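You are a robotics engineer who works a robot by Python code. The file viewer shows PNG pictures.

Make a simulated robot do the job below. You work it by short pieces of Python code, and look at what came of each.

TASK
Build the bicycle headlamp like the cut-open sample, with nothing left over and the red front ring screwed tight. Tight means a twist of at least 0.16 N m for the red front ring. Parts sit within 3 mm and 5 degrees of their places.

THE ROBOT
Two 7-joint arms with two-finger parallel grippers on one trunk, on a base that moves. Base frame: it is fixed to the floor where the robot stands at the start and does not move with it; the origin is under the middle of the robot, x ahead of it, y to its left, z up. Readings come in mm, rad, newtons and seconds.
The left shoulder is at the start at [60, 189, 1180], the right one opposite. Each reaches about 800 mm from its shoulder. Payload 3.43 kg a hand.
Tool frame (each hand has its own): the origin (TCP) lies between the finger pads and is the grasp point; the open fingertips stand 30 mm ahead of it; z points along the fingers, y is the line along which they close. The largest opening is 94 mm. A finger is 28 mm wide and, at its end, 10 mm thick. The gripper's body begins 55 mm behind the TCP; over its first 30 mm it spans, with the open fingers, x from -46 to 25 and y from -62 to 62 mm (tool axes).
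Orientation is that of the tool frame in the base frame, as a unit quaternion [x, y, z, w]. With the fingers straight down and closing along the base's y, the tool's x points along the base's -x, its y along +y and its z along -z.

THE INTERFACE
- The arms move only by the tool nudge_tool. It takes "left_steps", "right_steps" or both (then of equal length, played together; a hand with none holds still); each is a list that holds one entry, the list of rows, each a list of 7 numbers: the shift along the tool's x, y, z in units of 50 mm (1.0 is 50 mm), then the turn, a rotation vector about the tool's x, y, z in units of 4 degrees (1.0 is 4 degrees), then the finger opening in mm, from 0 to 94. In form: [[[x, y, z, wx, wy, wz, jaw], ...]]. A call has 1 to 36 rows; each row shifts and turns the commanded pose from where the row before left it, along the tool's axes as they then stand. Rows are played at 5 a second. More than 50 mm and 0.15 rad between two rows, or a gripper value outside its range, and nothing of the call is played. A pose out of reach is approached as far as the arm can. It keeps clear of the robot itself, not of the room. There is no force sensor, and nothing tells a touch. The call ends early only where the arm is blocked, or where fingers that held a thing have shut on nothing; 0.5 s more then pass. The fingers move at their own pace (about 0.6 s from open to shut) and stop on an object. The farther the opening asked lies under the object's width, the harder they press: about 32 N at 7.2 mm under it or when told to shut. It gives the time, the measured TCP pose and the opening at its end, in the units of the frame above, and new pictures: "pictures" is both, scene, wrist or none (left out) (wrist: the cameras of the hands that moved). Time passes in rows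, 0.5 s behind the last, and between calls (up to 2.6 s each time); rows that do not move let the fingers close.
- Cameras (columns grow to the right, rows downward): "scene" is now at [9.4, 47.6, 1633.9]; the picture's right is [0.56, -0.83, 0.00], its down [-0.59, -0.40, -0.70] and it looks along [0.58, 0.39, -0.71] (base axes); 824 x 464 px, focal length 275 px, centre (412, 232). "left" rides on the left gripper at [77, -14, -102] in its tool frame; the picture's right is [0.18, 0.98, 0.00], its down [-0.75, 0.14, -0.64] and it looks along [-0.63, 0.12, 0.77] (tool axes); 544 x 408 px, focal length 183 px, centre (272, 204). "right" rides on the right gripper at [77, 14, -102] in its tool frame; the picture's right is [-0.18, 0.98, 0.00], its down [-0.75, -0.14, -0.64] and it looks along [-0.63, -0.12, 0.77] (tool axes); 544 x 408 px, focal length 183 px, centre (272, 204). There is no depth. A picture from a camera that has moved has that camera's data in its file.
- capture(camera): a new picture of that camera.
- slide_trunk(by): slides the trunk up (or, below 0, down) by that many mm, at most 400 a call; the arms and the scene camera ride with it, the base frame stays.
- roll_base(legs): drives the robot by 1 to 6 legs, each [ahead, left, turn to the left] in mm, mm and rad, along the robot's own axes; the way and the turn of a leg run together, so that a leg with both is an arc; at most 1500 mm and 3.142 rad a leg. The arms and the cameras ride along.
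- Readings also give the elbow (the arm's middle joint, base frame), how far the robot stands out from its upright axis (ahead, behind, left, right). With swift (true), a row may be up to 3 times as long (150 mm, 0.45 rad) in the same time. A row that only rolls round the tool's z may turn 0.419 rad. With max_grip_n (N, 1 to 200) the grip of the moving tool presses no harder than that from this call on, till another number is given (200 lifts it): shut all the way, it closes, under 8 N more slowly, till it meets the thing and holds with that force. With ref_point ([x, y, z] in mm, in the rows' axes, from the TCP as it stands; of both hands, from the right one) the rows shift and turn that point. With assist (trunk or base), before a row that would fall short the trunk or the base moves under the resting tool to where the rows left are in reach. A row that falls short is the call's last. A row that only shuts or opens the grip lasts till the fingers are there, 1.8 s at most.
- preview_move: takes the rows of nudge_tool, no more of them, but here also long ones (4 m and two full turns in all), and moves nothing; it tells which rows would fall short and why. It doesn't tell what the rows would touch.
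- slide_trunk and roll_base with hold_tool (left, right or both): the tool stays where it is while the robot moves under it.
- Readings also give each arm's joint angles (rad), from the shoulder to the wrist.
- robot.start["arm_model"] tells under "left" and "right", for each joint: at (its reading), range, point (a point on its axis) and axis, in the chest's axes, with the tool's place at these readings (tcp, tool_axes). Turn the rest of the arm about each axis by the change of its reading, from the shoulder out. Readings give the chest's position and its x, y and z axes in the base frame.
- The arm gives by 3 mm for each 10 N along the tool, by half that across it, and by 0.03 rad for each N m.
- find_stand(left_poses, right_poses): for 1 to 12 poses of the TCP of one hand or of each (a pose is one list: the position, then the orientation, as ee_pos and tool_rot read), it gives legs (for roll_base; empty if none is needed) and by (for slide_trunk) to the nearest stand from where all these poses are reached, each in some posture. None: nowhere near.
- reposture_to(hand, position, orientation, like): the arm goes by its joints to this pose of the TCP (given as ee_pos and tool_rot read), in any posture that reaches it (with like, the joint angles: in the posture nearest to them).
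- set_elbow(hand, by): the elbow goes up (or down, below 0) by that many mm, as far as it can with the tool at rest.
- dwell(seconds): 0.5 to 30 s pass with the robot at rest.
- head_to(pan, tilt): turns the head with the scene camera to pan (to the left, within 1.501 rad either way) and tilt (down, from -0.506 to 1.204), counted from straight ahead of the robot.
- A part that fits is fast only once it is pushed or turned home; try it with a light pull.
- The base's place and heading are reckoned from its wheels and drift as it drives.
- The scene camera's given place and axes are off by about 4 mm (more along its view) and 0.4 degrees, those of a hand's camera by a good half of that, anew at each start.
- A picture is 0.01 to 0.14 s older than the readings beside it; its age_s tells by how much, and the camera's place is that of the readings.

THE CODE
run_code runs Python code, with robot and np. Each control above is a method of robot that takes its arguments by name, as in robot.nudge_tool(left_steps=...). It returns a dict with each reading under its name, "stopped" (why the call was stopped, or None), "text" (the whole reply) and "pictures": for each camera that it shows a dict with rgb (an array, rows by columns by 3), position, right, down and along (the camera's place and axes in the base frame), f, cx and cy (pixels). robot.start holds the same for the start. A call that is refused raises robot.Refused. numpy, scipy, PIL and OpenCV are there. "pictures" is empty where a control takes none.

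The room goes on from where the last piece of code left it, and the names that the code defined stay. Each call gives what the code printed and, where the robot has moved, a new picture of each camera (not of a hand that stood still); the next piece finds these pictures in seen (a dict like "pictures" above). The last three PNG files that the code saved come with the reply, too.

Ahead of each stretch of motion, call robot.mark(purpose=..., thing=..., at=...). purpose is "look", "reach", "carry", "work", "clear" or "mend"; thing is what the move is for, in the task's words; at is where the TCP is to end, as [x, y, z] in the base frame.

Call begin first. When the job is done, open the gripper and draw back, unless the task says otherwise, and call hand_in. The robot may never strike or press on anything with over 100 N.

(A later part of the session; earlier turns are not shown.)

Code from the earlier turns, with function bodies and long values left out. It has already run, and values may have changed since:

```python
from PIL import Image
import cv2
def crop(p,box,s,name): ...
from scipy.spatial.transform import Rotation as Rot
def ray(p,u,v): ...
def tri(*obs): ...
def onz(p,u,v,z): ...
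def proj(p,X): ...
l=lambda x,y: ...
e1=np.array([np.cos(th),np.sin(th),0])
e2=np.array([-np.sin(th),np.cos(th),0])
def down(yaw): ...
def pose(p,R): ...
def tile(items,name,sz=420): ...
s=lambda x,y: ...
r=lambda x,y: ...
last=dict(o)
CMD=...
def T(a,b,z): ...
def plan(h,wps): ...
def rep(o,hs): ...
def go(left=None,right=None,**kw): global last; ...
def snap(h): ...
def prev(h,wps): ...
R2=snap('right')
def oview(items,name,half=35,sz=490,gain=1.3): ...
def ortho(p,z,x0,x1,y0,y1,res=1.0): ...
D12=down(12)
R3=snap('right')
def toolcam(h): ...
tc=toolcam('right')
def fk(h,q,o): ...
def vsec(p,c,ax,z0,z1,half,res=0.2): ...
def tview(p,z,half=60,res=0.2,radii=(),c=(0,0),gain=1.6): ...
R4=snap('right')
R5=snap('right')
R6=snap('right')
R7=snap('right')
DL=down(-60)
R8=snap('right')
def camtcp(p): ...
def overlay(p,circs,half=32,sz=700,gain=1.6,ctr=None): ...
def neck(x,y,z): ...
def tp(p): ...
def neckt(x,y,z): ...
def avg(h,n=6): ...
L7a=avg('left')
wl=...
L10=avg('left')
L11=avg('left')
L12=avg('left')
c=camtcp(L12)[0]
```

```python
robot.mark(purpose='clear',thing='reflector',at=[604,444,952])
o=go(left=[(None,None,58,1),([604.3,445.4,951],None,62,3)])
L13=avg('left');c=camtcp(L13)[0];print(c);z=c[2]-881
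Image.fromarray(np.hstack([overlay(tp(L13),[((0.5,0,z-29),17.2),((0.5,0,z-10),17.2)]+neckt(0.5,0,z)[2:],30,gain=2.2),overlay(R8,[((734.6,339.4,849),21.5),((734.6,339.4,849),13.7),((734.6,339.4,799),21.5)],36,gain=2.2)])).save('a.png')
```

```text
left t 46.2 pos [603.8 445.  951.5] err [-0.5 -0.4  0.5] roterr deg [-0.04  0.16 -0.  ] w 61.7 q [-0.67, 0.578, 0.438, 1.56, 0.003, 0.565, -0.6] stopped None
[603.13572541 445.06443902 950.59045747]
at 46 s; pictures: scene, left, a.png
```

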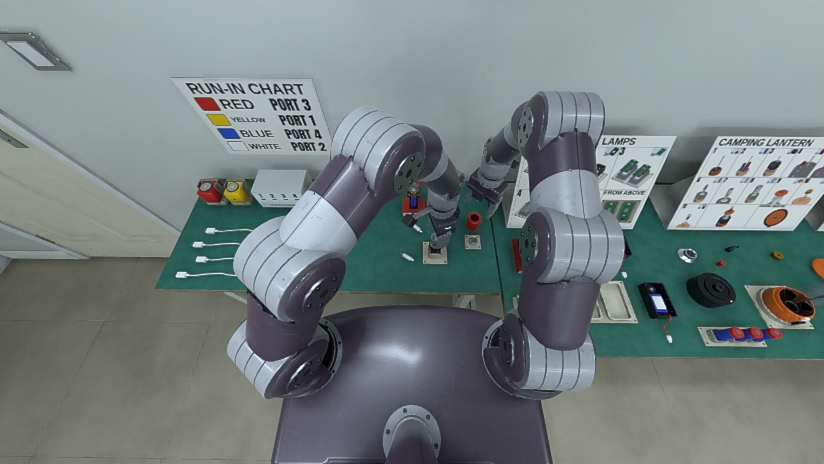

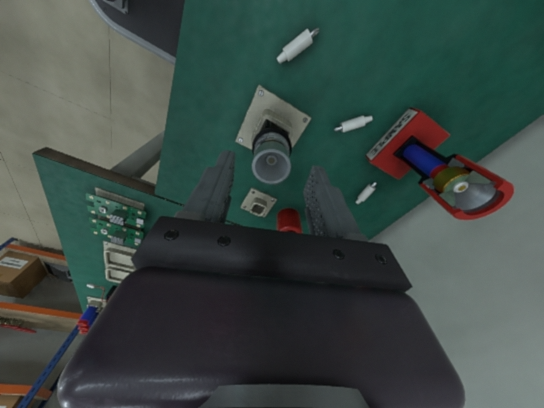

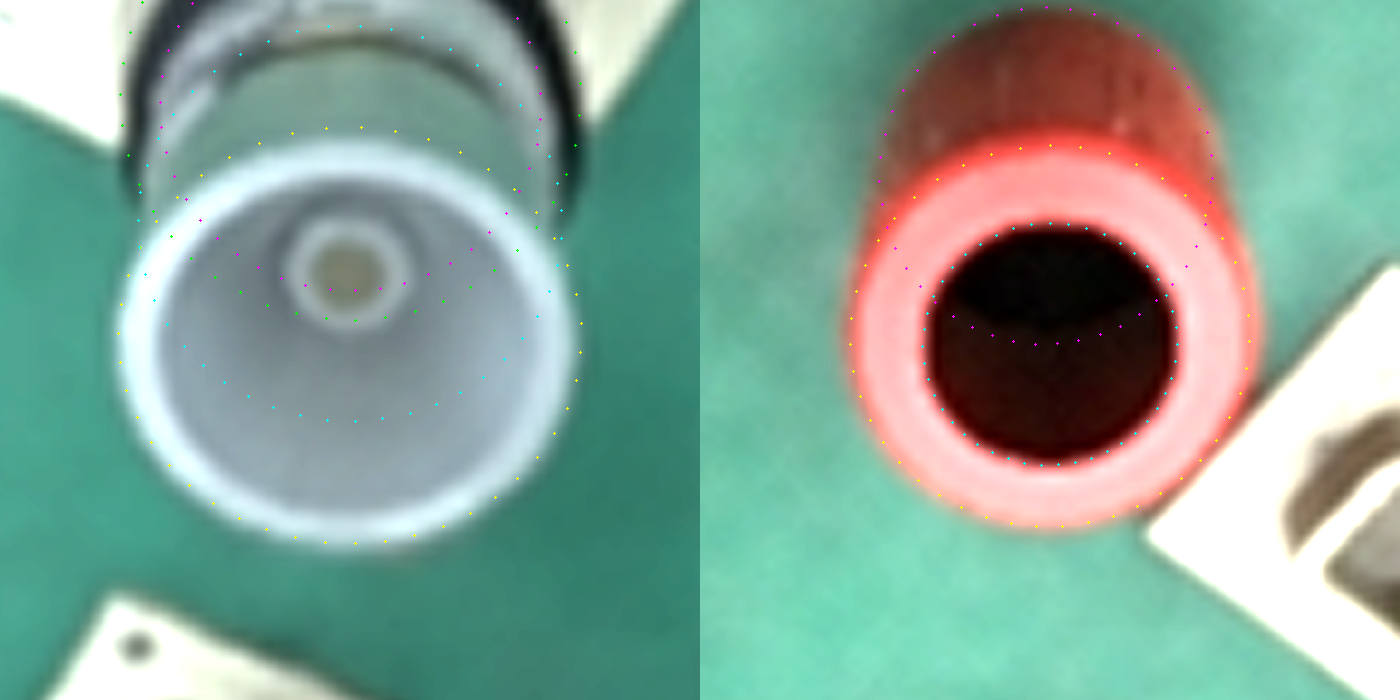

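```python
wl=[([594,510,960],down(-45),None,3),([582,662,932],down(-10),None,5)]
wr=[([732.9,340.9,890],None,66,4),([732.9,340.9,854],None,60,4)]
prev('left',wl)
robot.mark(purpose='reach',thing='red front ring',at=[734.6,339.6,853])
o=go(left=wl,right=wr)
L14=avg('left');R9=avg('right');c=camtcp(R9)[0];print(c);z=c[2]-849
Image.fromarray(np.hstack([overlay(tp(R9),[((0,0,z),21.5),((0,0,z),13.7),((0,0,z+50),22)],50,gain=2.0),vsec(L14,[604,444.6],-e1,820,925,40,0.15)[:700]])).save('a.png')
```

```text
every row is in reach
left t 48.4 pos [581.7 662.3 933.4] err [-0.3  0.3  1.4] roterr deg [0.02 0.23 0.13] w 61.7 q [-0.119, 0.449, 0.557, 1.759, -0.003, 0.379, -0.269] stopped None
right t 48.4 pos [733.6 338.9 855. ] err [ 0.7 -2.   1. ] roterr deg [-0.2 -0.3  0.2] w 61.3 q [0.026, 0.888, 0.384, 1.445, -0.009, 0.421, -2.423] stopped None
[734.11639059 339.36921811 853.9731584 ]
at 48 s; pictures: scene, right, left, a.png
```

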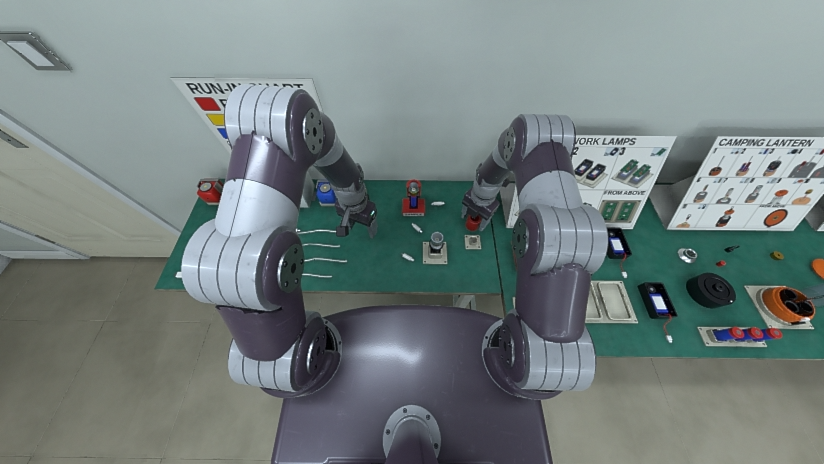

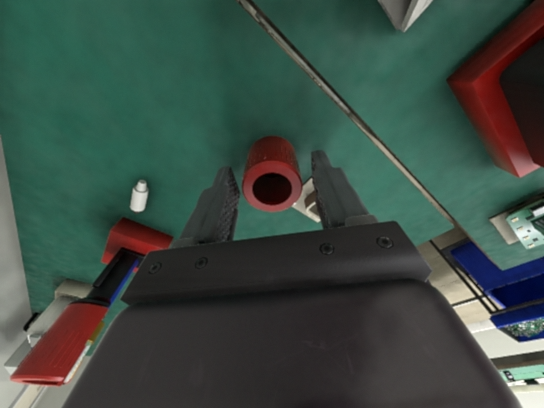

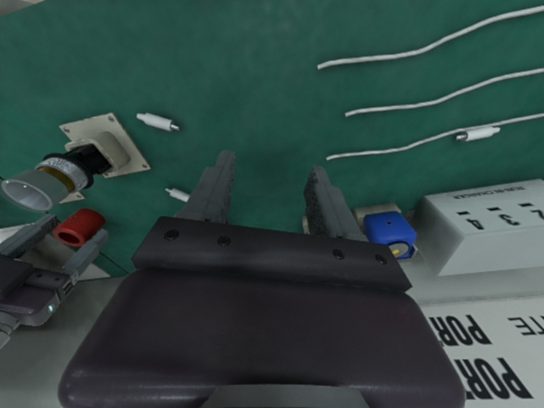

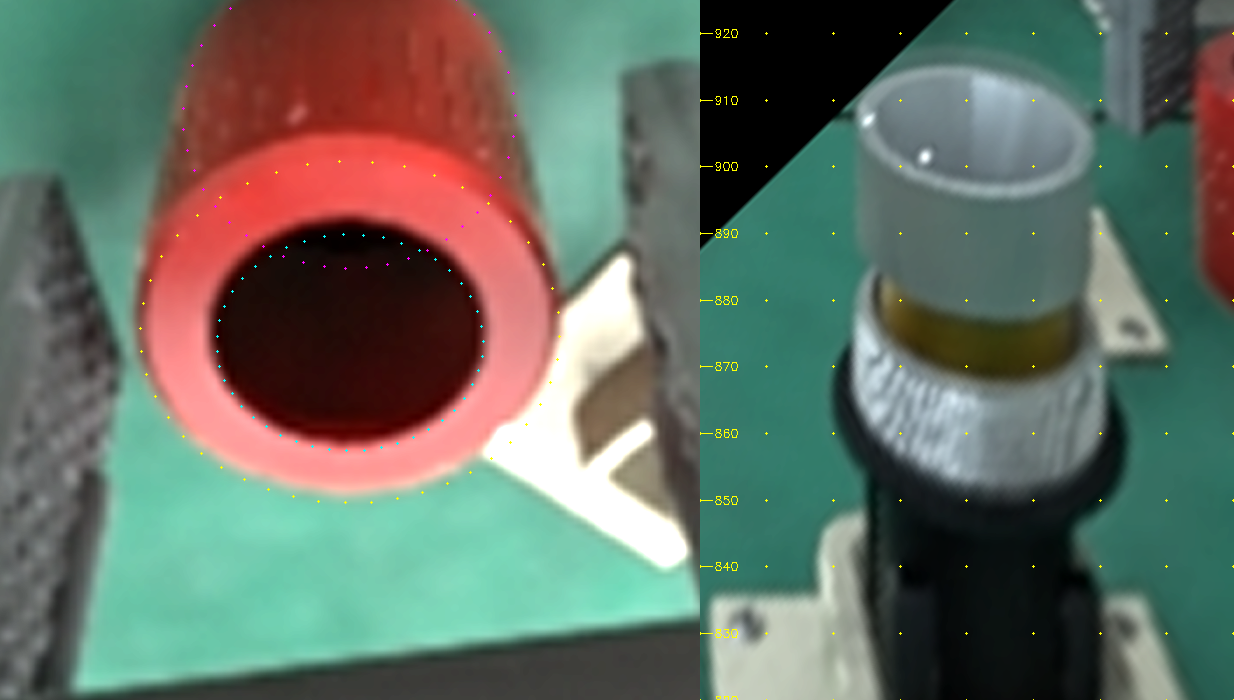

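```python
pics=dict(R2=R2,R3=R3,R4=R4,R5=R5,R6=R6,R7=R7,R8=R8,R9=R9)
hc=np.array([670.3,330.5,803.]);bc=np.array([603.6,444.0,803.])
feats={}
for a in (-1,1):
    for b in (-1,1):
        feats['h%d%d'%(a,b)]=hc+19.3*(a*e1+b*e2);feats['b%d%d'%(a,b)]=bc+32*(a*e1+b*e2)
rowsim=[];OB={}
for pn,p in pics.items():
    row=[]
    for fn,X in feats.items():
        im=ortho(p,X[2],X[0]-8,X[0]+8,X[1]-8,X[1]+8,0.125)[:128,:128].copy()
        g=cv2.GaussianBlur(im.astype(np.float32).mean(2),(0,0),2)
        yy,xx=np.mgrid[-36:37,-36:37];rr=np.hypot(xx,yy)*0.125
        ring=((rr>3.5)&(rr<4.4)).astype(np.float32);ring/=ring.sum();disk=(rr<2.9).astype(np.float32);disk/=disk.sum()
        f=lambda a,k:cv2.filter2D(a,-1,k)
        m=f(g,ring);v=f(g*g,ring)-m*m;d=f(g*g,disk)-2*m*f(g,disk)+m*m
        sc=(d/(v+4))[40:88,40:88];i,j=np.unravel_index(sc.argmax(),sc.shape);i+=40;j+=40
        Xo=np.array([X[0]+8-i*0.125,X[1]+8-j*0.125,X[2]]);OB[pn,fn]=(proj(p,Xo),sc.max())
        cv2.circle(im,(int(j),int(i)),24,(255,255,0),1);cv2.putText(im,'%s %s %.0f'%(pn,fn,sc.max()),(2,12),0,0.4,(255,0,255));row.append(im)
    rowsim.append(np.hstack(row))
Image.fromarray(np.vstack(rowsim)).save('a.png')
oview([(p,[734.6,339.6,849],[13.7]) for p in (R2,R3,R5,R6,R8,R9)],'b.png',half=24.5)
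```

```text
at 48 s; pictures: a.png, b.png
```

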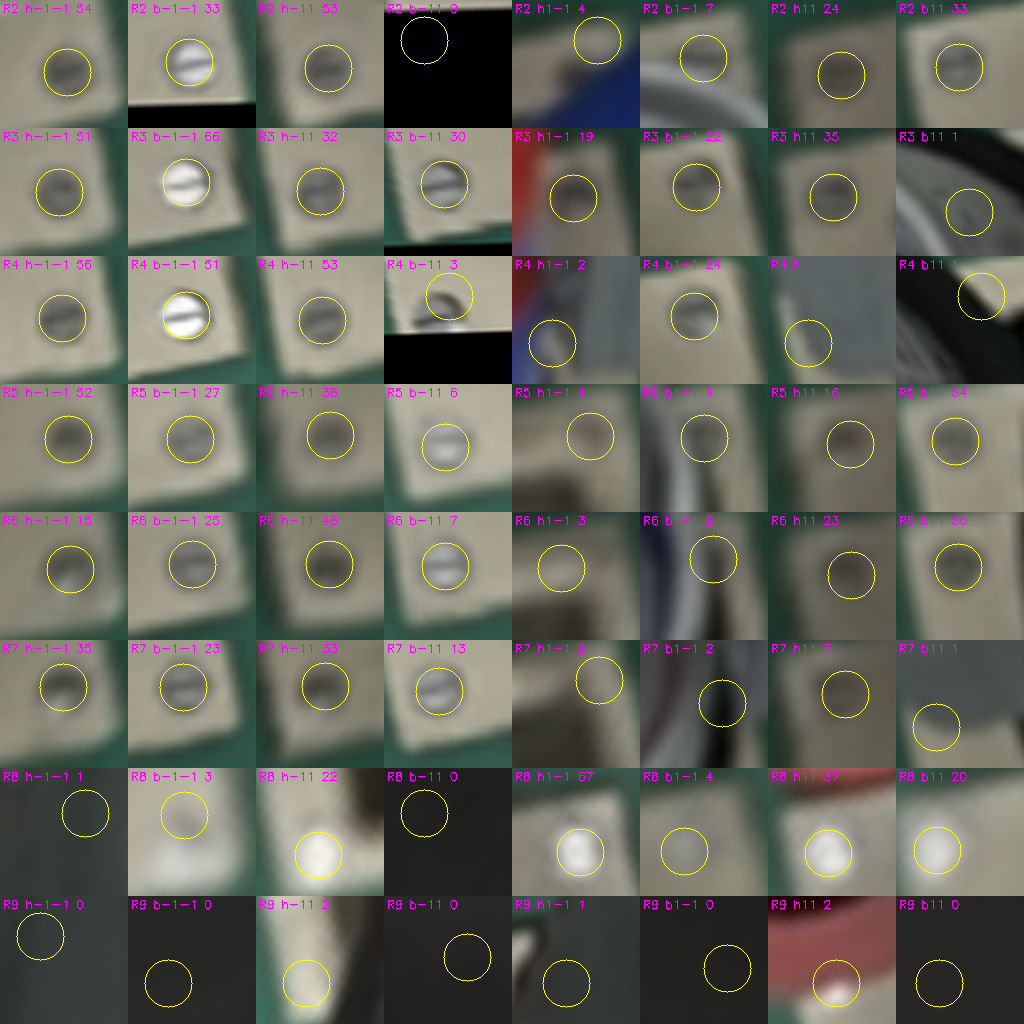

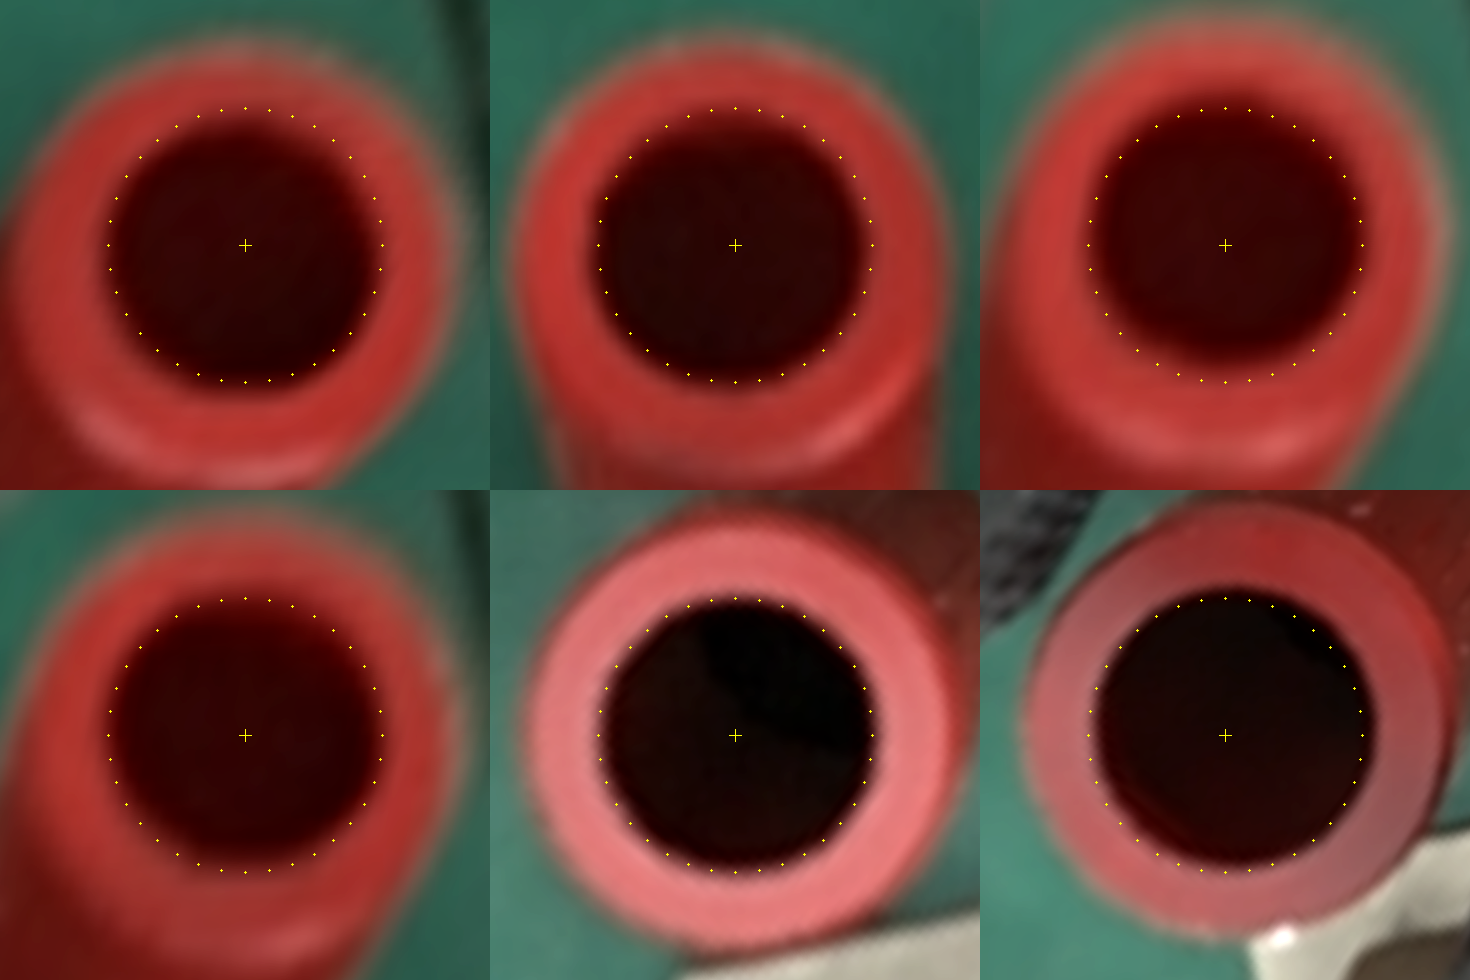

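```python
from scipy.optimize import least_squares
obs={k:v[0] for k,v in OB.items() if v[1]>12 or k in (('R5','b-11'),('R6','b-11'))}
for pn,(x,y) in dict(R2=(240,257),R3=(236,250),R5=(245,226),R6=(247,230),R8=(250,247),R9=(255,235)).items():
    obs[pn,'ring']=proj(pics[pn],[734.6-(y-245)/10,339.6-(x-245)/10,849])
feats['ring']=np.array([734.6,339.6,849.])
for pn,(x,y) in dict(R2=(248,251),R3=(248,245),R4=(244,247),R5=(246,244)).items():
    obs[pn,'rim']=proj(pics[pn],[604-(y-245)/7,444.7-(x-245)/7,881])
obs['R7','rim']=proj(tc,[1.5,0.2,32]);feats['rim']=np.array([604,444.7,881.])
def bundle(pics,feats,obs,h,fing):
    pn=list(pics);fn=list(feats);t=toolcam(h)
    pri={k:((2*camtcp(p)[0]+p['tcp'])/3,camtcp(p)[1]) for k,p in pics.items()}
    def unpack(x):
        Rm=Rot.from_rotvec(x[3:6]);c=dict(t,position=t['position']+x[:3],**{a:Rm.apply(t[a]) for a in ('right','down','along')})
        ps={k:(pri[k][0]+x[6+6*i:9+6*i],Rot.from_rotvec(x[9+6*i:12+6*i])*pri[k][1]) for i,k in enumerate(pn)}
        n=6+6*len(pn);F={k:feats[k]+x[n+3*i:n+3*i+3] for i,k in enumerate(fn)}
        return c,ps,F
    def res(x):
        c,ps,F=unpack(x);r=[x[:3]/2.5,x[3:6]/0.004]
        for i in range(len(pn)): r+=[x[6+6*i:9+6*i]/0.6,x[9+6*i:12+6*i]/0.002]
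        for (a,b),uv in obs.items(): r.append((proj(c,ps[a][1].inv().apply(F[b]-ps[a][0]))-uv)/0.3)
        for X,uv in fing: r.append((proj(c,X)-uv)/np.array([1.0,2.0]))
        return np.concatenate(r)
    s_=least_squares(res,np.zeros(6+6*len(pn)+3*len(fn)),x_scale='jac')
    print('mount',s_.x[:3].round(2),np.degrees(s_.x[3:6]).round(2),'sd',np.sqrt(np.diag(np.linalg.inv(s_.jac.T@s_.jac)))[:3].round(2),'cost',s_.cost,len(s_.fun)-len(s_.x))
    return unpack(s_.x)
fing=[((14,-46.9,30),(210.5,169.2)),((14,46.9,30),(333,148.3)),((14,-25.3,30),(236.8,164.5)),((14,25.3,30),(303.5,152.6))]
for fg in ([],fing):
    cR,ps,F=bundle(pics,feats,obs,'right',fg)
    print('ring',F['ring'].round(1),'rim',F['rim'].round(1),'ring in tool',ps['R9'][1].inv().apply(F['ring']-ps['R9'][0]).round(2),'plate',np.mean([F[k] for k in F if k[0]=='b'],0).round(1),ps['R9'][0].round(1))
```

```text
mount [-0.9  -1.34  1.61] [-0.23  0.16  0.02] sd [0.85 0.66 2.2 ] cost 20.03200416137743 64
ring [734.9 339.6 847.5] rim [604.3 443.9 880.7] ring in tool [ 0.87 -0.98  7.02] plate [604.2 443.8 803.7] [733.6 339.2 854.5]
mount [-1.4  -1.06  3.41] [-0.2   0.21  0.07] sd [0.7  0.52 1.12] cost 21.66899968493591 72
ring [734.8 339.7 845.9] rim [604.6 444.1 878.9] ring in tool [ 0.69 -0.82  8.59] plate [604.4 444.  802. ] [733.7 339.3 854.5]
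at 48 s; pictures: none, as the robot has not moved
```

```python
o=go(right=[([733.9,341.2,853],None,52,1),(None,None,0,1)],max_grip_n=20)
R10=avg('right')
def tr(p): return dict(cR,rgb=p['rgb'])
DR=down(194)
wr=[([733.9,341.2,880],None,None,2),([700,368,960],down(168),None,3),([645,412,990],down(184),None,2),([603.6,445.5,979],DR,None,3)]
pv=robot.preview_move(right_steps=[plan('right',wr)[0]])['text'];print(pv)
if 'every row' in pv and 40<o['right_gripper_width']<47:
    robot.mark(purpose='carry',thing='red front ring',at=[604.5,444,979])
    o=go(right=wr)
    R11=avg('right');L15=avg('left');c=camtcp(R11)[0];print(c);z=c[2]-879.5
    ringm=[((0,0,7.6),21.5),((0,0,7.6),13.7),((0,0,57),22)]
    Image.fromarray(np.hstack([overlay(tr(R10),ringm,50,gain=2.0,ctr=(272,165)),overlay(tr(R11),ringm+neckt(0,0,z)+[((0,0,z-10),17.2)],50,gain=2.0,ctr=(272,165))])).save('a.png')
```

```text
right t 49.8 pos [734.6 340.5 853.7] err [ 0.7 -0.7  0.7] roterr deg [-0.25 -0.05  0.2 ] w 43.0 q [0.028, 0.895, 0.38, 1.436, -0.007, 0.428, -2.426] stopped None
every row is in reach
right t 52.3 pos [603.8 442.5 980.4] err [ 0.2 -3.   1.4] roterr deg [ 0.13 -0.1   0.25] w 43.0 q [-0.344, 0.367, 0.431, 1.892, 0.002, 0.449, -2.829] stopped None
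[605.06632739 442.81854408 979.39139271]
at 52 s; pictures: scene, right, a.png
```

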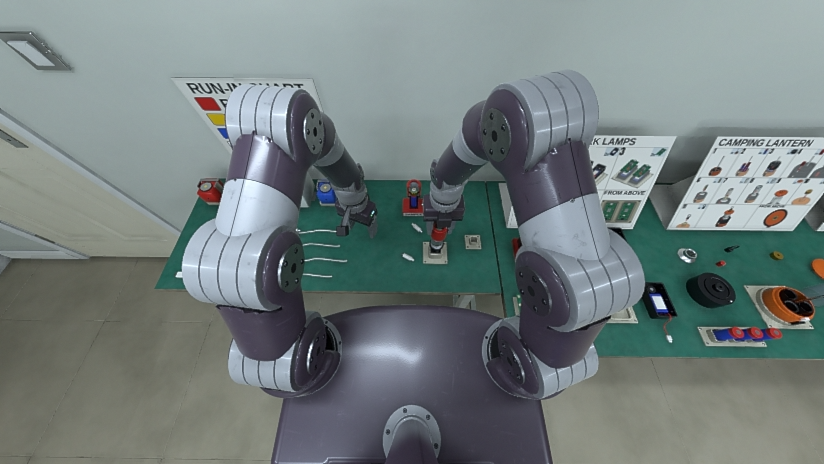

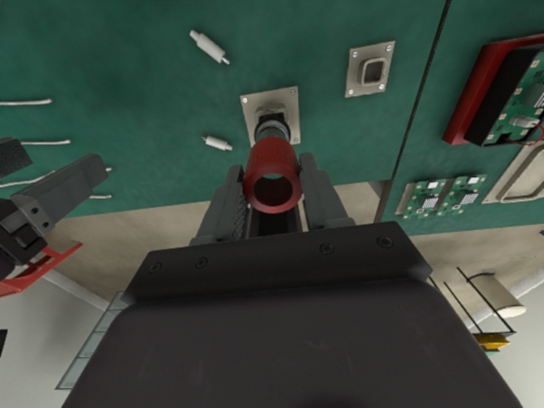

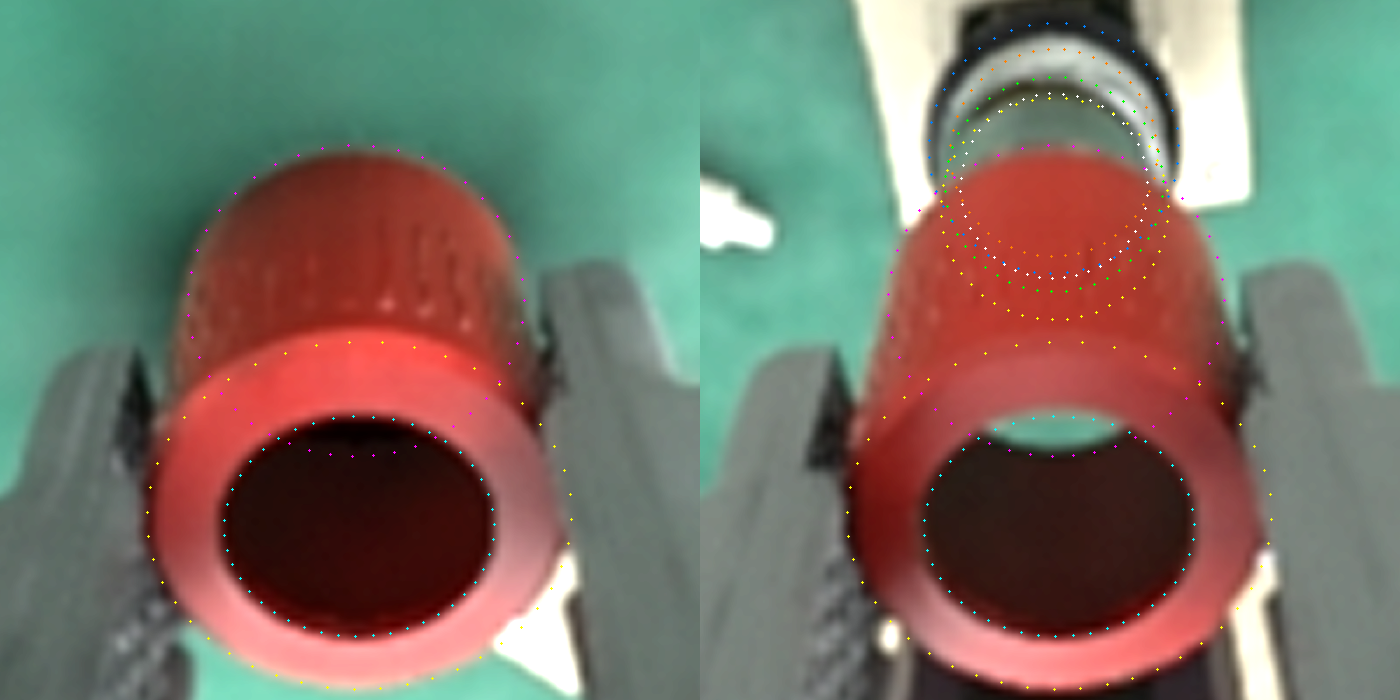

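```python
def screws(pn,p,name=None):
    row=[];out={}
    for fn,X in feats.items():
        if fn[0] not in 'hb': continue
        im=ortho(p,X[2],X[0]-8,X[0]+8,X[1]-8,X[1]+8,0.125)[:128,:128].copy()
        g=cv2.GaussianBlur(im.astype(np.float32).mean(2),(0,0),2)
        f=lambda a,k:cv2.filter2D(a,-1,k)
        m=f(g,ring);v=f(g*g,ring)-m*m;d=f(g*g,disk)-2*m*f(g,disk)+m*m
        sc=(d/(v+4))[34:94,34:94];i,j=np.unravel_index(sc.argmax(),sc.shape);i+=34;j+=34
        Xo=np.array([X[0]+8-i*0.125,X[1]+8-j*0.125,X[2]])
        if sc.max()>10: out[pn,fn]=proj(p,Xo)
        cv2.circle(im,(int(j),int(i)),24,(255,255,0),1);cv2.putText(im,'%s %s %.0f'%(pn,fn,sc.max()),(2,12),0,0.4,(255,0,255));row.append(im)
    if name: Image.fromarray(np.hstack(row)).save(name)
    return out
pics['R11']=R11;obs.update(screws('R11',R11,'b.png'))
cR,ps,F=bundle(pics,feats,obs,'right',fing)
it=lambda k,X:ps[k][1].inv().apply(X-ps[k][0])
print('rim',F['rim'].round(1),'in tool',it('R11',F['rim']).round(2),'tcp',ps['R11'][0].round(1),'vertical in tool',ps['R11'][1].inv().apply([0,0,-1]),'ring in R9',it('R9',F['ring']))
Image.fromarray(np.hstack([overlay(tr(R5),neckt(*it('R5',F['rim'])),30,gain=1.5,ctr=(272,135)),overlay(tr(R11),neckt(*it('R11',F['rim']))+[((0,0,57),21.5)],30,gain=2.0,ctr=(272,135))])).save('a.png')
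Image.fromarray(np.hstack([vsec(L15,[604,444.6],-e1,820,935,40,0.15)])).save('c.png')
```

```text
mount [-1.36 -0.57  3.56] [-0.    0.15  0.07] sd [0.64 0.49 1.1 ] cost 27.777746586204852 84
rim [604.9 444.  878.7] in tool [  0.28  -0.79 100.21] tcp [604.6 442.9 978.9] vertical in tool [-0.00259672  0.00267562  0.99999305] ring in R9 [ 0.98630911 -0.63650712  8.05143446]
at 52 s; pictures: b.png, a.png, c.png
```

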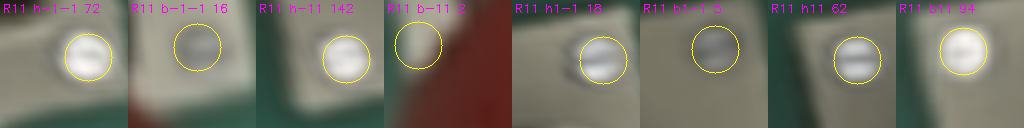

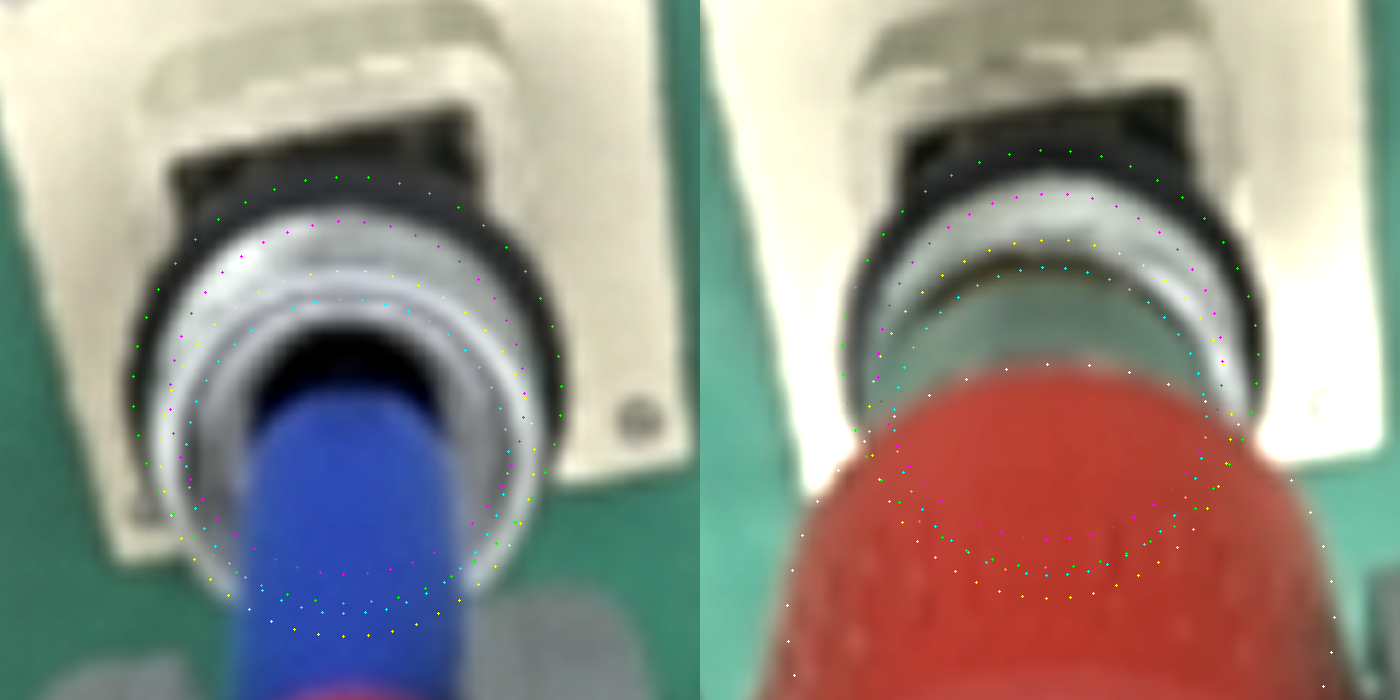

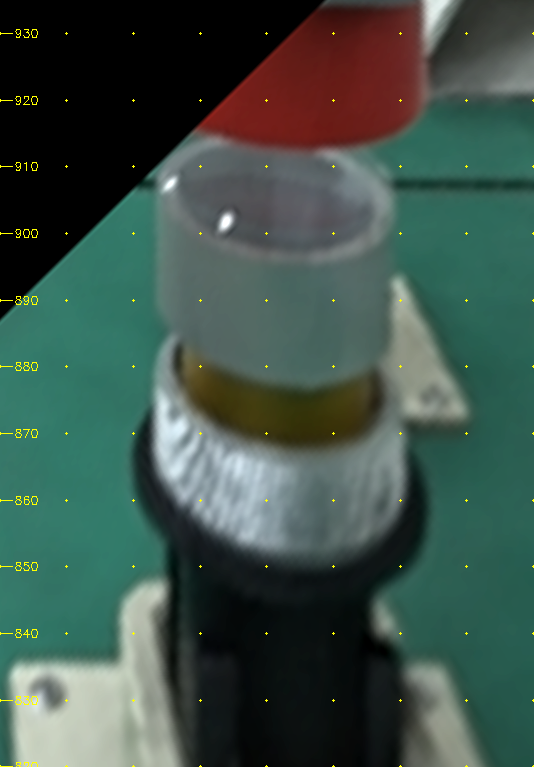

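```python
robot.mark(purpose='carry',thing='red front ring',at=[605,443.6,932])
o=go(right=[([604.0,446.0,972],None,None,2),([604.0,446.0,960],None,None,5)])
def look(zt=935):
    global Ra,La
    Ra=avg('right',3);La=avg('left',3);c=camtcp(Ra)[0];print('camtcp',c.round(1));z=c[2]-879
    Image.fromarray(np.hstack([overlay(tr(Ra),ringm+[((0,0,z+14),18.2),((0,0,z+15),22)],50,gain=2.0,ctr=(272,165)),vsec(La,[604,444.6],-e1,zt-105,zt,40,0.15)[:700]])).save('a.png')
look()
```

```text
right t 53.9 pos [604.  444.3 959.8] err [ 0.  -1.7 -0.2] roterr deg [0.11 0.01 0.14] w 43.0 q [-0.347, 0.414, 0.456, 1.869, 0.003, 0.4, -2.826] stopped None
camtcp [606.2 444.6 959.6]
at 54 s; pictures: scene, right, a.png
```

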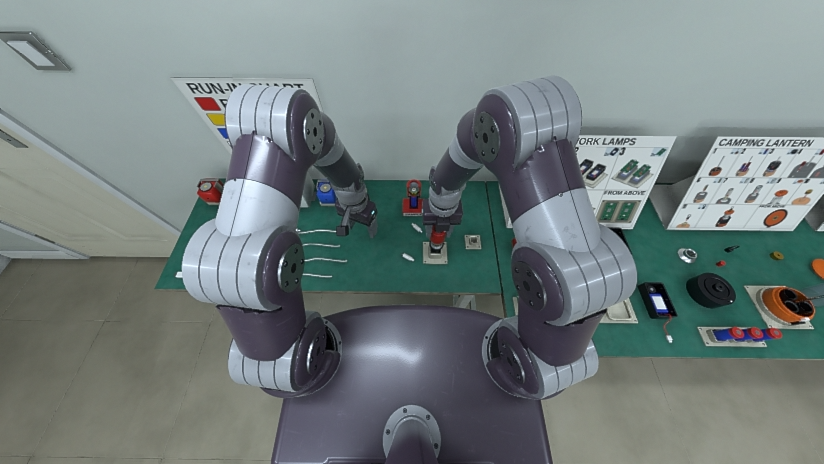

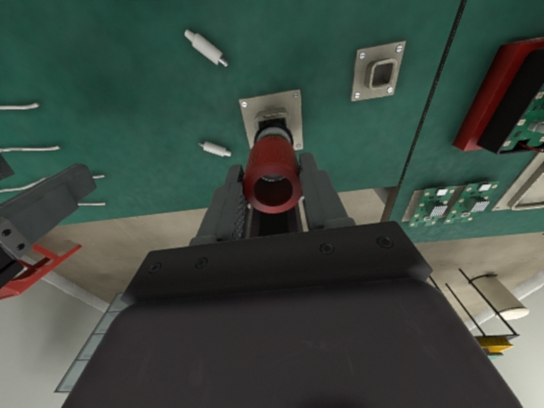

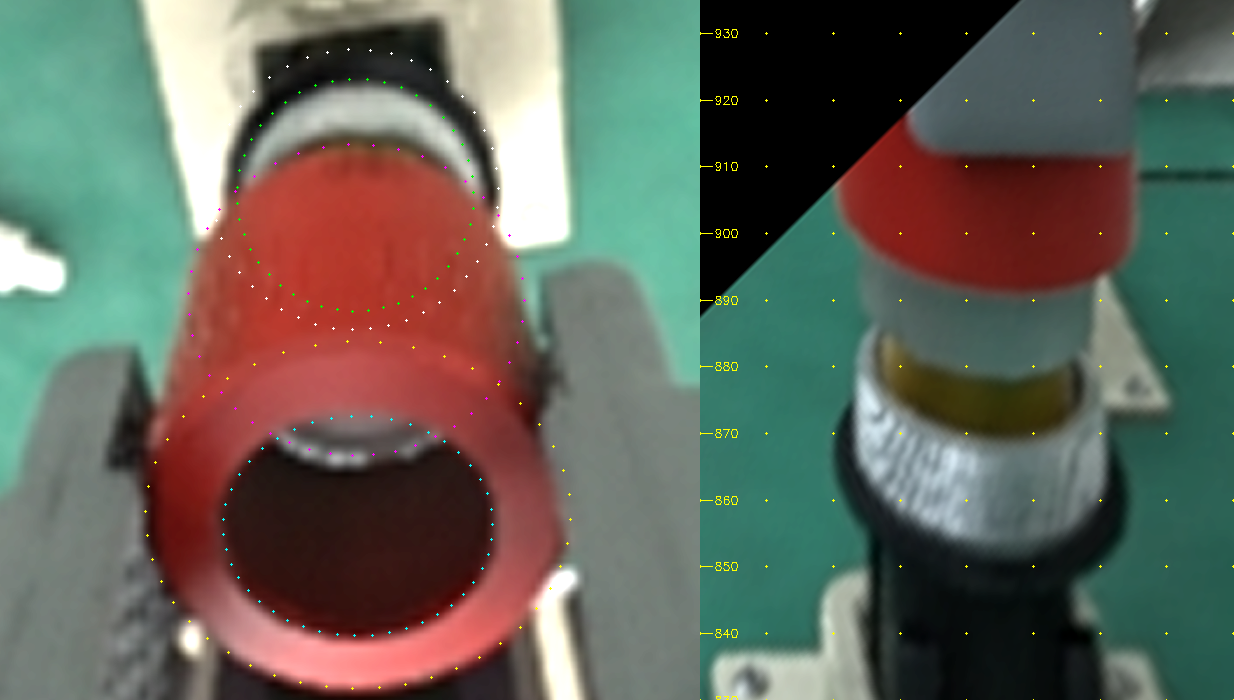

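```python
o=go(right=[([604.2,446.0,938],None,None,5),([604.2,446.0,929],None,None,4)])
look()
```

```text
right t 56.0 pos [604.4 443.8 929.7] err [ 0.2 -2.2  0.7] roterr deg [0.11 0.01 0.14] w 43.0 q [-0.346, 0.483, 0.492, 1.836, 0.003, 0.325, -2.827] stopped None
camtcp [604.1 444.7 928.2]
at 56 s; pictures: scene, right, a.png
```

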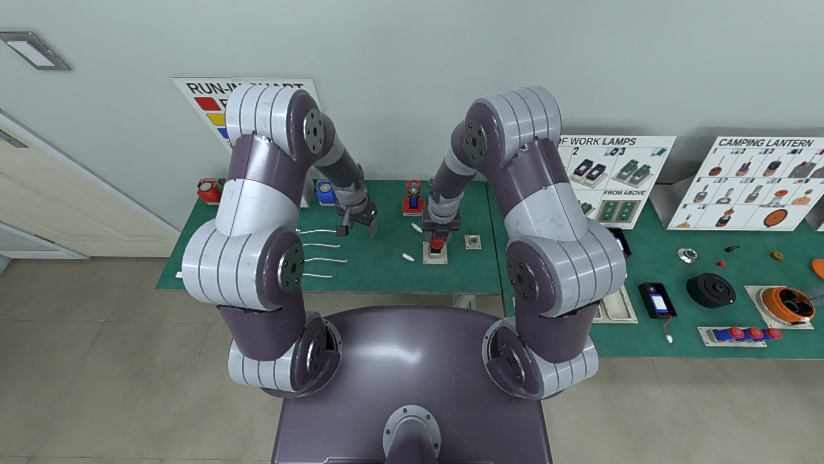

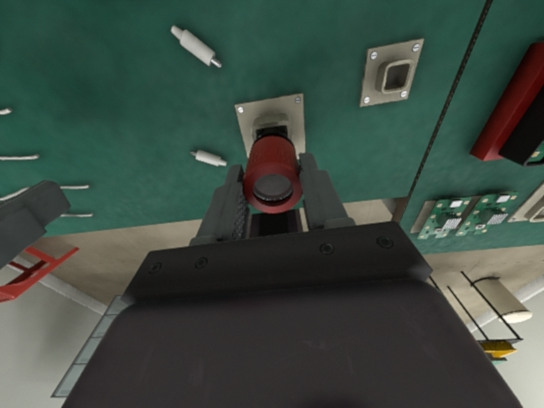

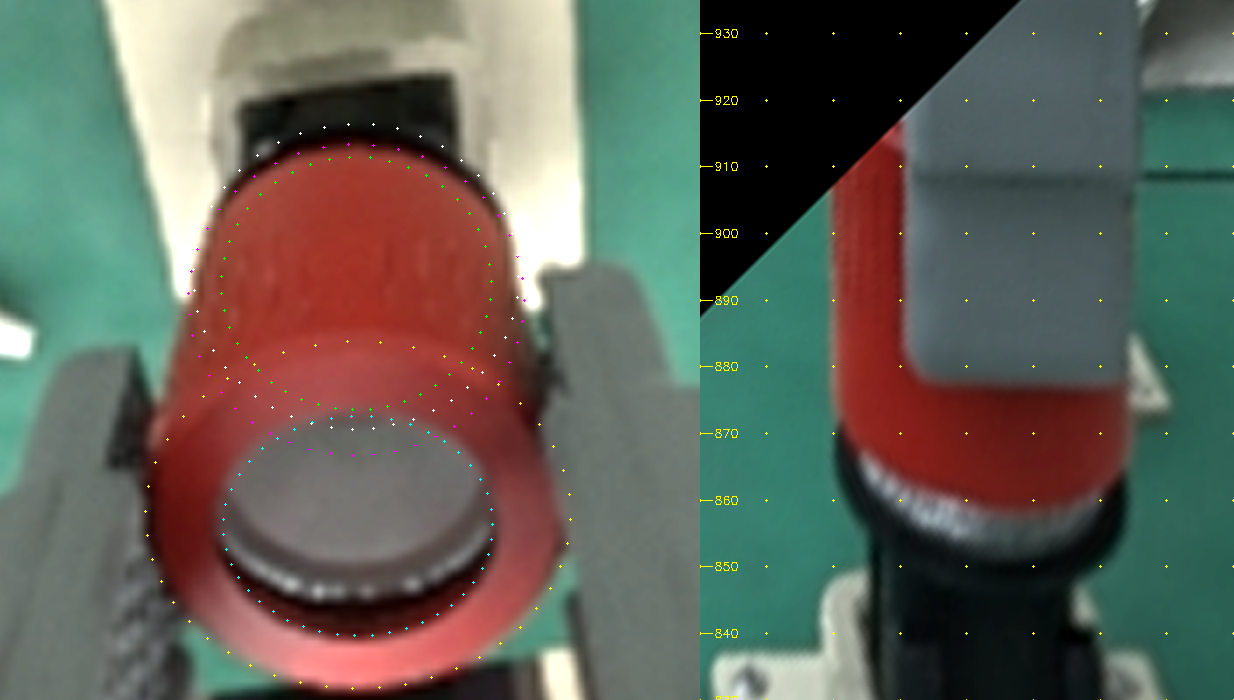

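```python
def gap(p):
    q=dict(L14,rgb=p['rgb']);c=np.array([604,444.6,0.]);d=L14['position']-c;d[2]=0;a0=np.arctan2(d[1],d[0])
    zs=np.arange(850,885,0.1);A=a0+np.radians(np.arange(-30,31,2))
    X=np.stack(np.broadcast_arrays(c[0]+21.8*np.cos(A)[None],c[1]+21.8*np.sin(A)[None],zs[:,None]),-1)
    uv=proj(q,X).astype(np.float32)-0.5
    im=cv2.remap(p['rgb'],uv[...,0],uv[...,1],cv2.INTER_CUBIC).astype(float).mean(1)
    red=im[:,0]-im[:,1];return round(zs[np.argmax(red>0.5*red.max())],1)
def jz(q): return fk('right',q,last)[0].round(1)
print('edge',gap(La),jz(Ra['q']))
o=go(right=[([604.2,446.0,924.5],None,None,3)])
look();print('edge',gap(La),jz(Ra['q']))
```

```text
edge 874.9 [603.9 443.1 930.3]
right t 56.8 pos [604.8 442.5 927.7] err [ 0.6 -3.5  3.2] roterr deg [-0.   -0.    0.14] w 43.0 q [-0.347, 0.492, 0.492, 1.831, -0.007, 0.325, -2.817] stopped None
camtcp [604.  444.4 926.9]
edge 873.3 [603.5 442.4 928.3]
at 57 s; pictures: scene, a.png
```

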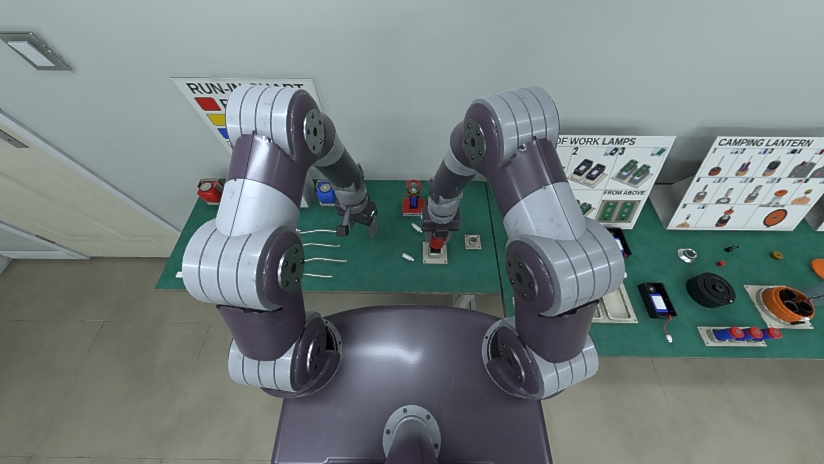

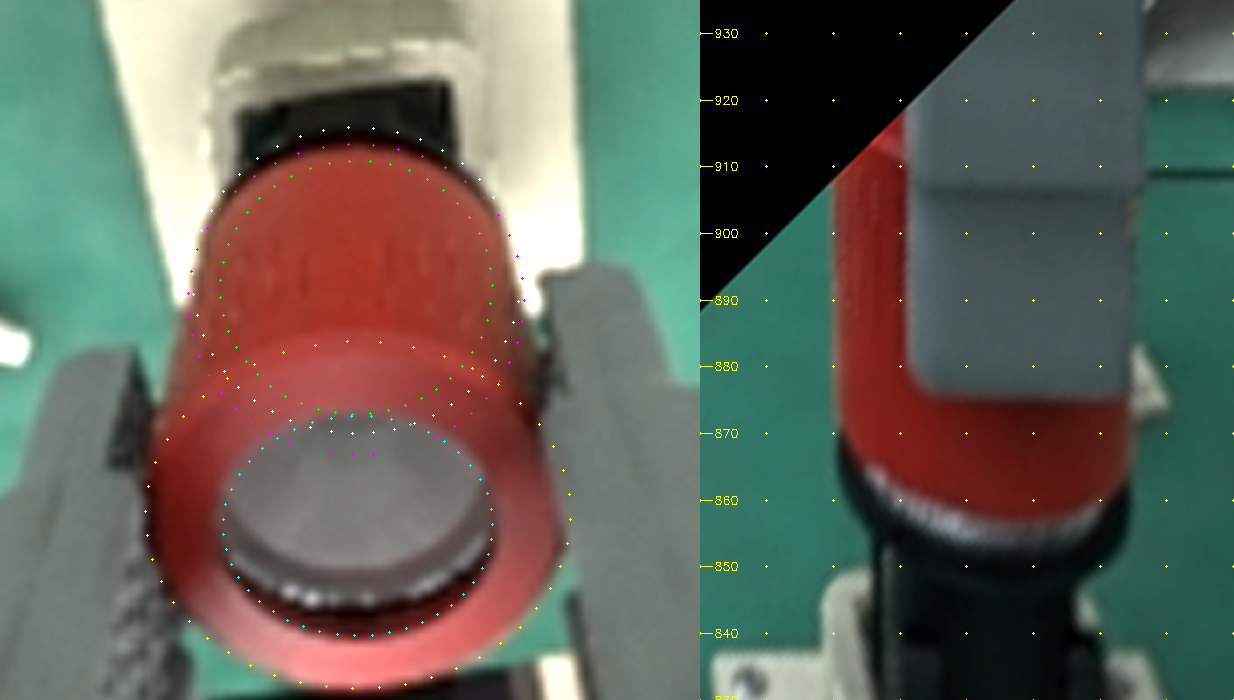

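```python
Rs0=Ra;Ls0=La
robot.mark(purpose='work',thing='red front ring',at=[604.5,444,925])
wr=[([604.2,446.0,923.8],down(194-162),None,11),([604.2,446.0,923.0],down(194-324),None,11)]
prev('right',wr)
try:
    o=go(right=wr,max_grip_n=12)
except robot.Refused as e:
    print('refused',e)
    o=go(right=[(None,down(194-162),None,11),(None,down(194-324),None,11)],max_grip_n=12)
look();print('edge',gap(La),jz(Ra['q']))
```

```text
every row is in reach
right t 61.6 pos [604.3 444.2 925.2] err [ 0.1 -1.8  2.2] roterr deg [-0.05  0.1   0.16] w 43.4 q [-0.346, 0.511, 0.483, 1.827, -0.002, 0.319, 2.831] stopped None
camtcp [605.6 444.3 925.8]
edge 872.1 [605.1 443.6 927.1]
at 62 s; pictures: scene, right, a.png
```

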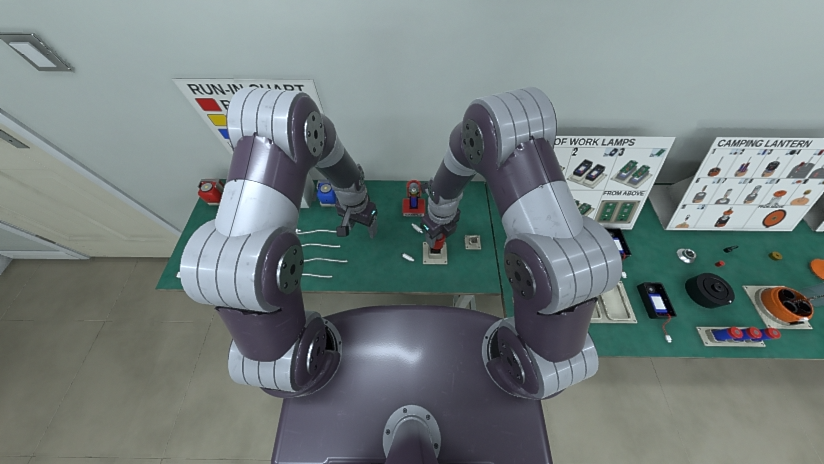

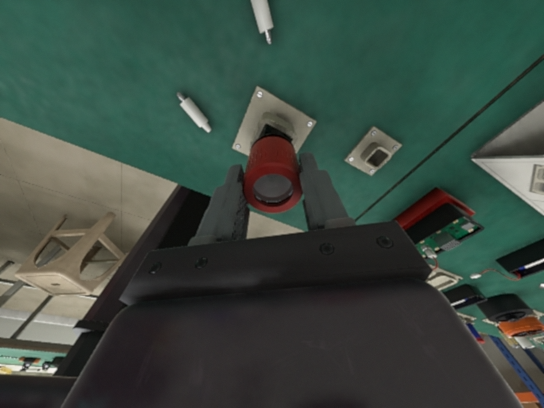

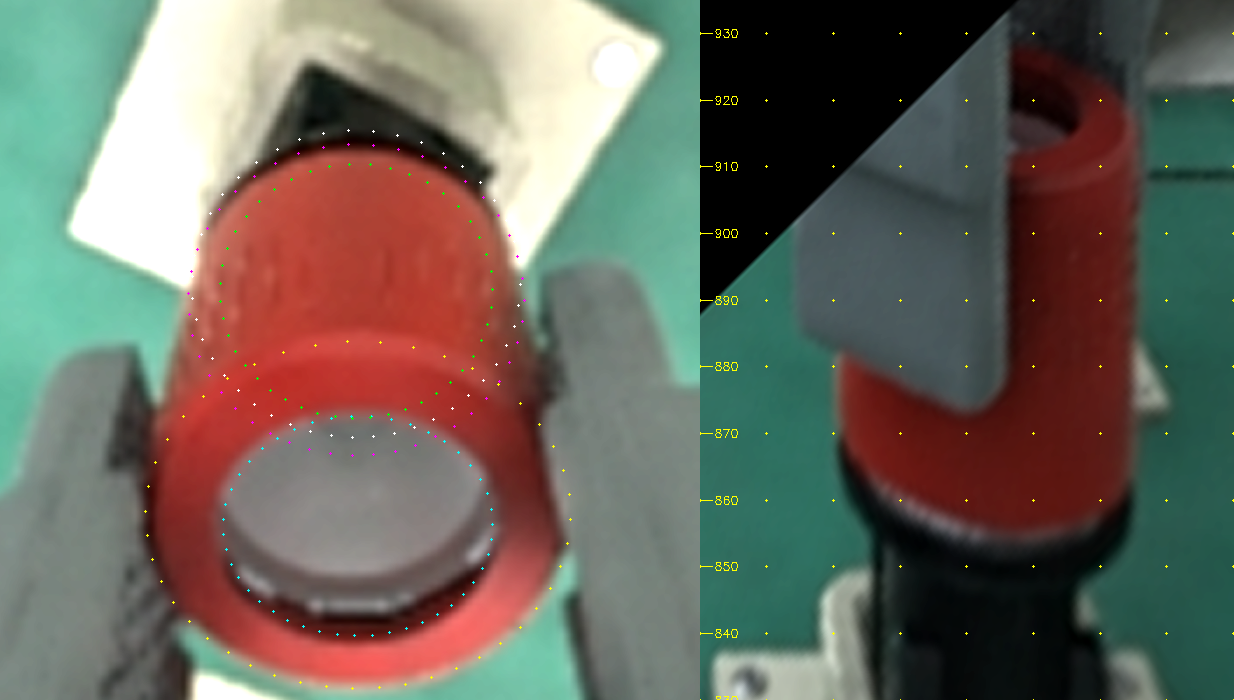

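```python
def unwrap(p):
    zs=np.arange(56,6,-0.2);A=np.radians(np.arange(-60,60,0.1))
    X=np.stack(np.broadcast_arrays(22*np.cos(A)[None],22*np.sin(A)[None],zs[:,None]),-1)
    uv=proj(tr(p),X).astype(np.float32)-0.5
    g=cv2.remap(p['rgb'].astype(np.float32).mean(2),uv[...,0],uv[...,1],cv2.INTER_CUBIC)
    g=g-cv2.GaussianBlur(g,(0,0),sigmaX=35,sigmaY=0.1)
    return np.clip(128+g*18,0,255).astype(np.uint8)
HS=[(Rs0,Ls0),(Ra,La)]
def stroke(feed=1.5,grip=12,ang=324):
    p=CMD['right'][0].copy()
    robot.mark(purpose='work',thing='red front ring',at=[604.5,444,float(p[2]-feed)])
    go(right=[(None,None,56,1),(None,down(194-162),None,7),(None,down(194),None,7),(None,None,None,1),(None,None,0,1)],max_grip_n=grip)
    a=(avg('right',4),avg('left',3));HS.append(a);print('edge',gap(a[1]))
    n=int(np.ceil(ang/2/15))
    go(right=[(p-[0,0,feed/2],down(194-ang/2),None,n),(p-[0,0,feed],down(194-ang),None,n)])
    look();HS.append((Ra,La));print('edge',gap(La),jz(Ra['q']))
    Image.fromarray(np.vstack([unwrap(h[0]) for h in HS[-4:]])).save('b.png')
stroke()
```

```text
right t 67.1 pos [604.1 445.6 923.9] err [-0.1 -0.4  0.9] roterr deg [ 0.13 -0.1   0.14] w 42.9 q [-0.347, 0.496, 0.527, 1.803, 0.0, 0.312, -2.824] stopped None
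edge 871.8
right t 72.2 pos [603.7 445.4 921.4] err [-0.5 -0.6 -0.1] roterr deg [-0.21 -0.1  -0.31] w 42.9 q [-0.349, 0.482, 0.56, 1.778, -0.016, 0.319, 2.855] stopped None
camtcp [604.8 444.4 920.9]
edge 870.1 [604.  443.9 923.3]
at 72 s; pictures: scene, right, a.png, b.png
```

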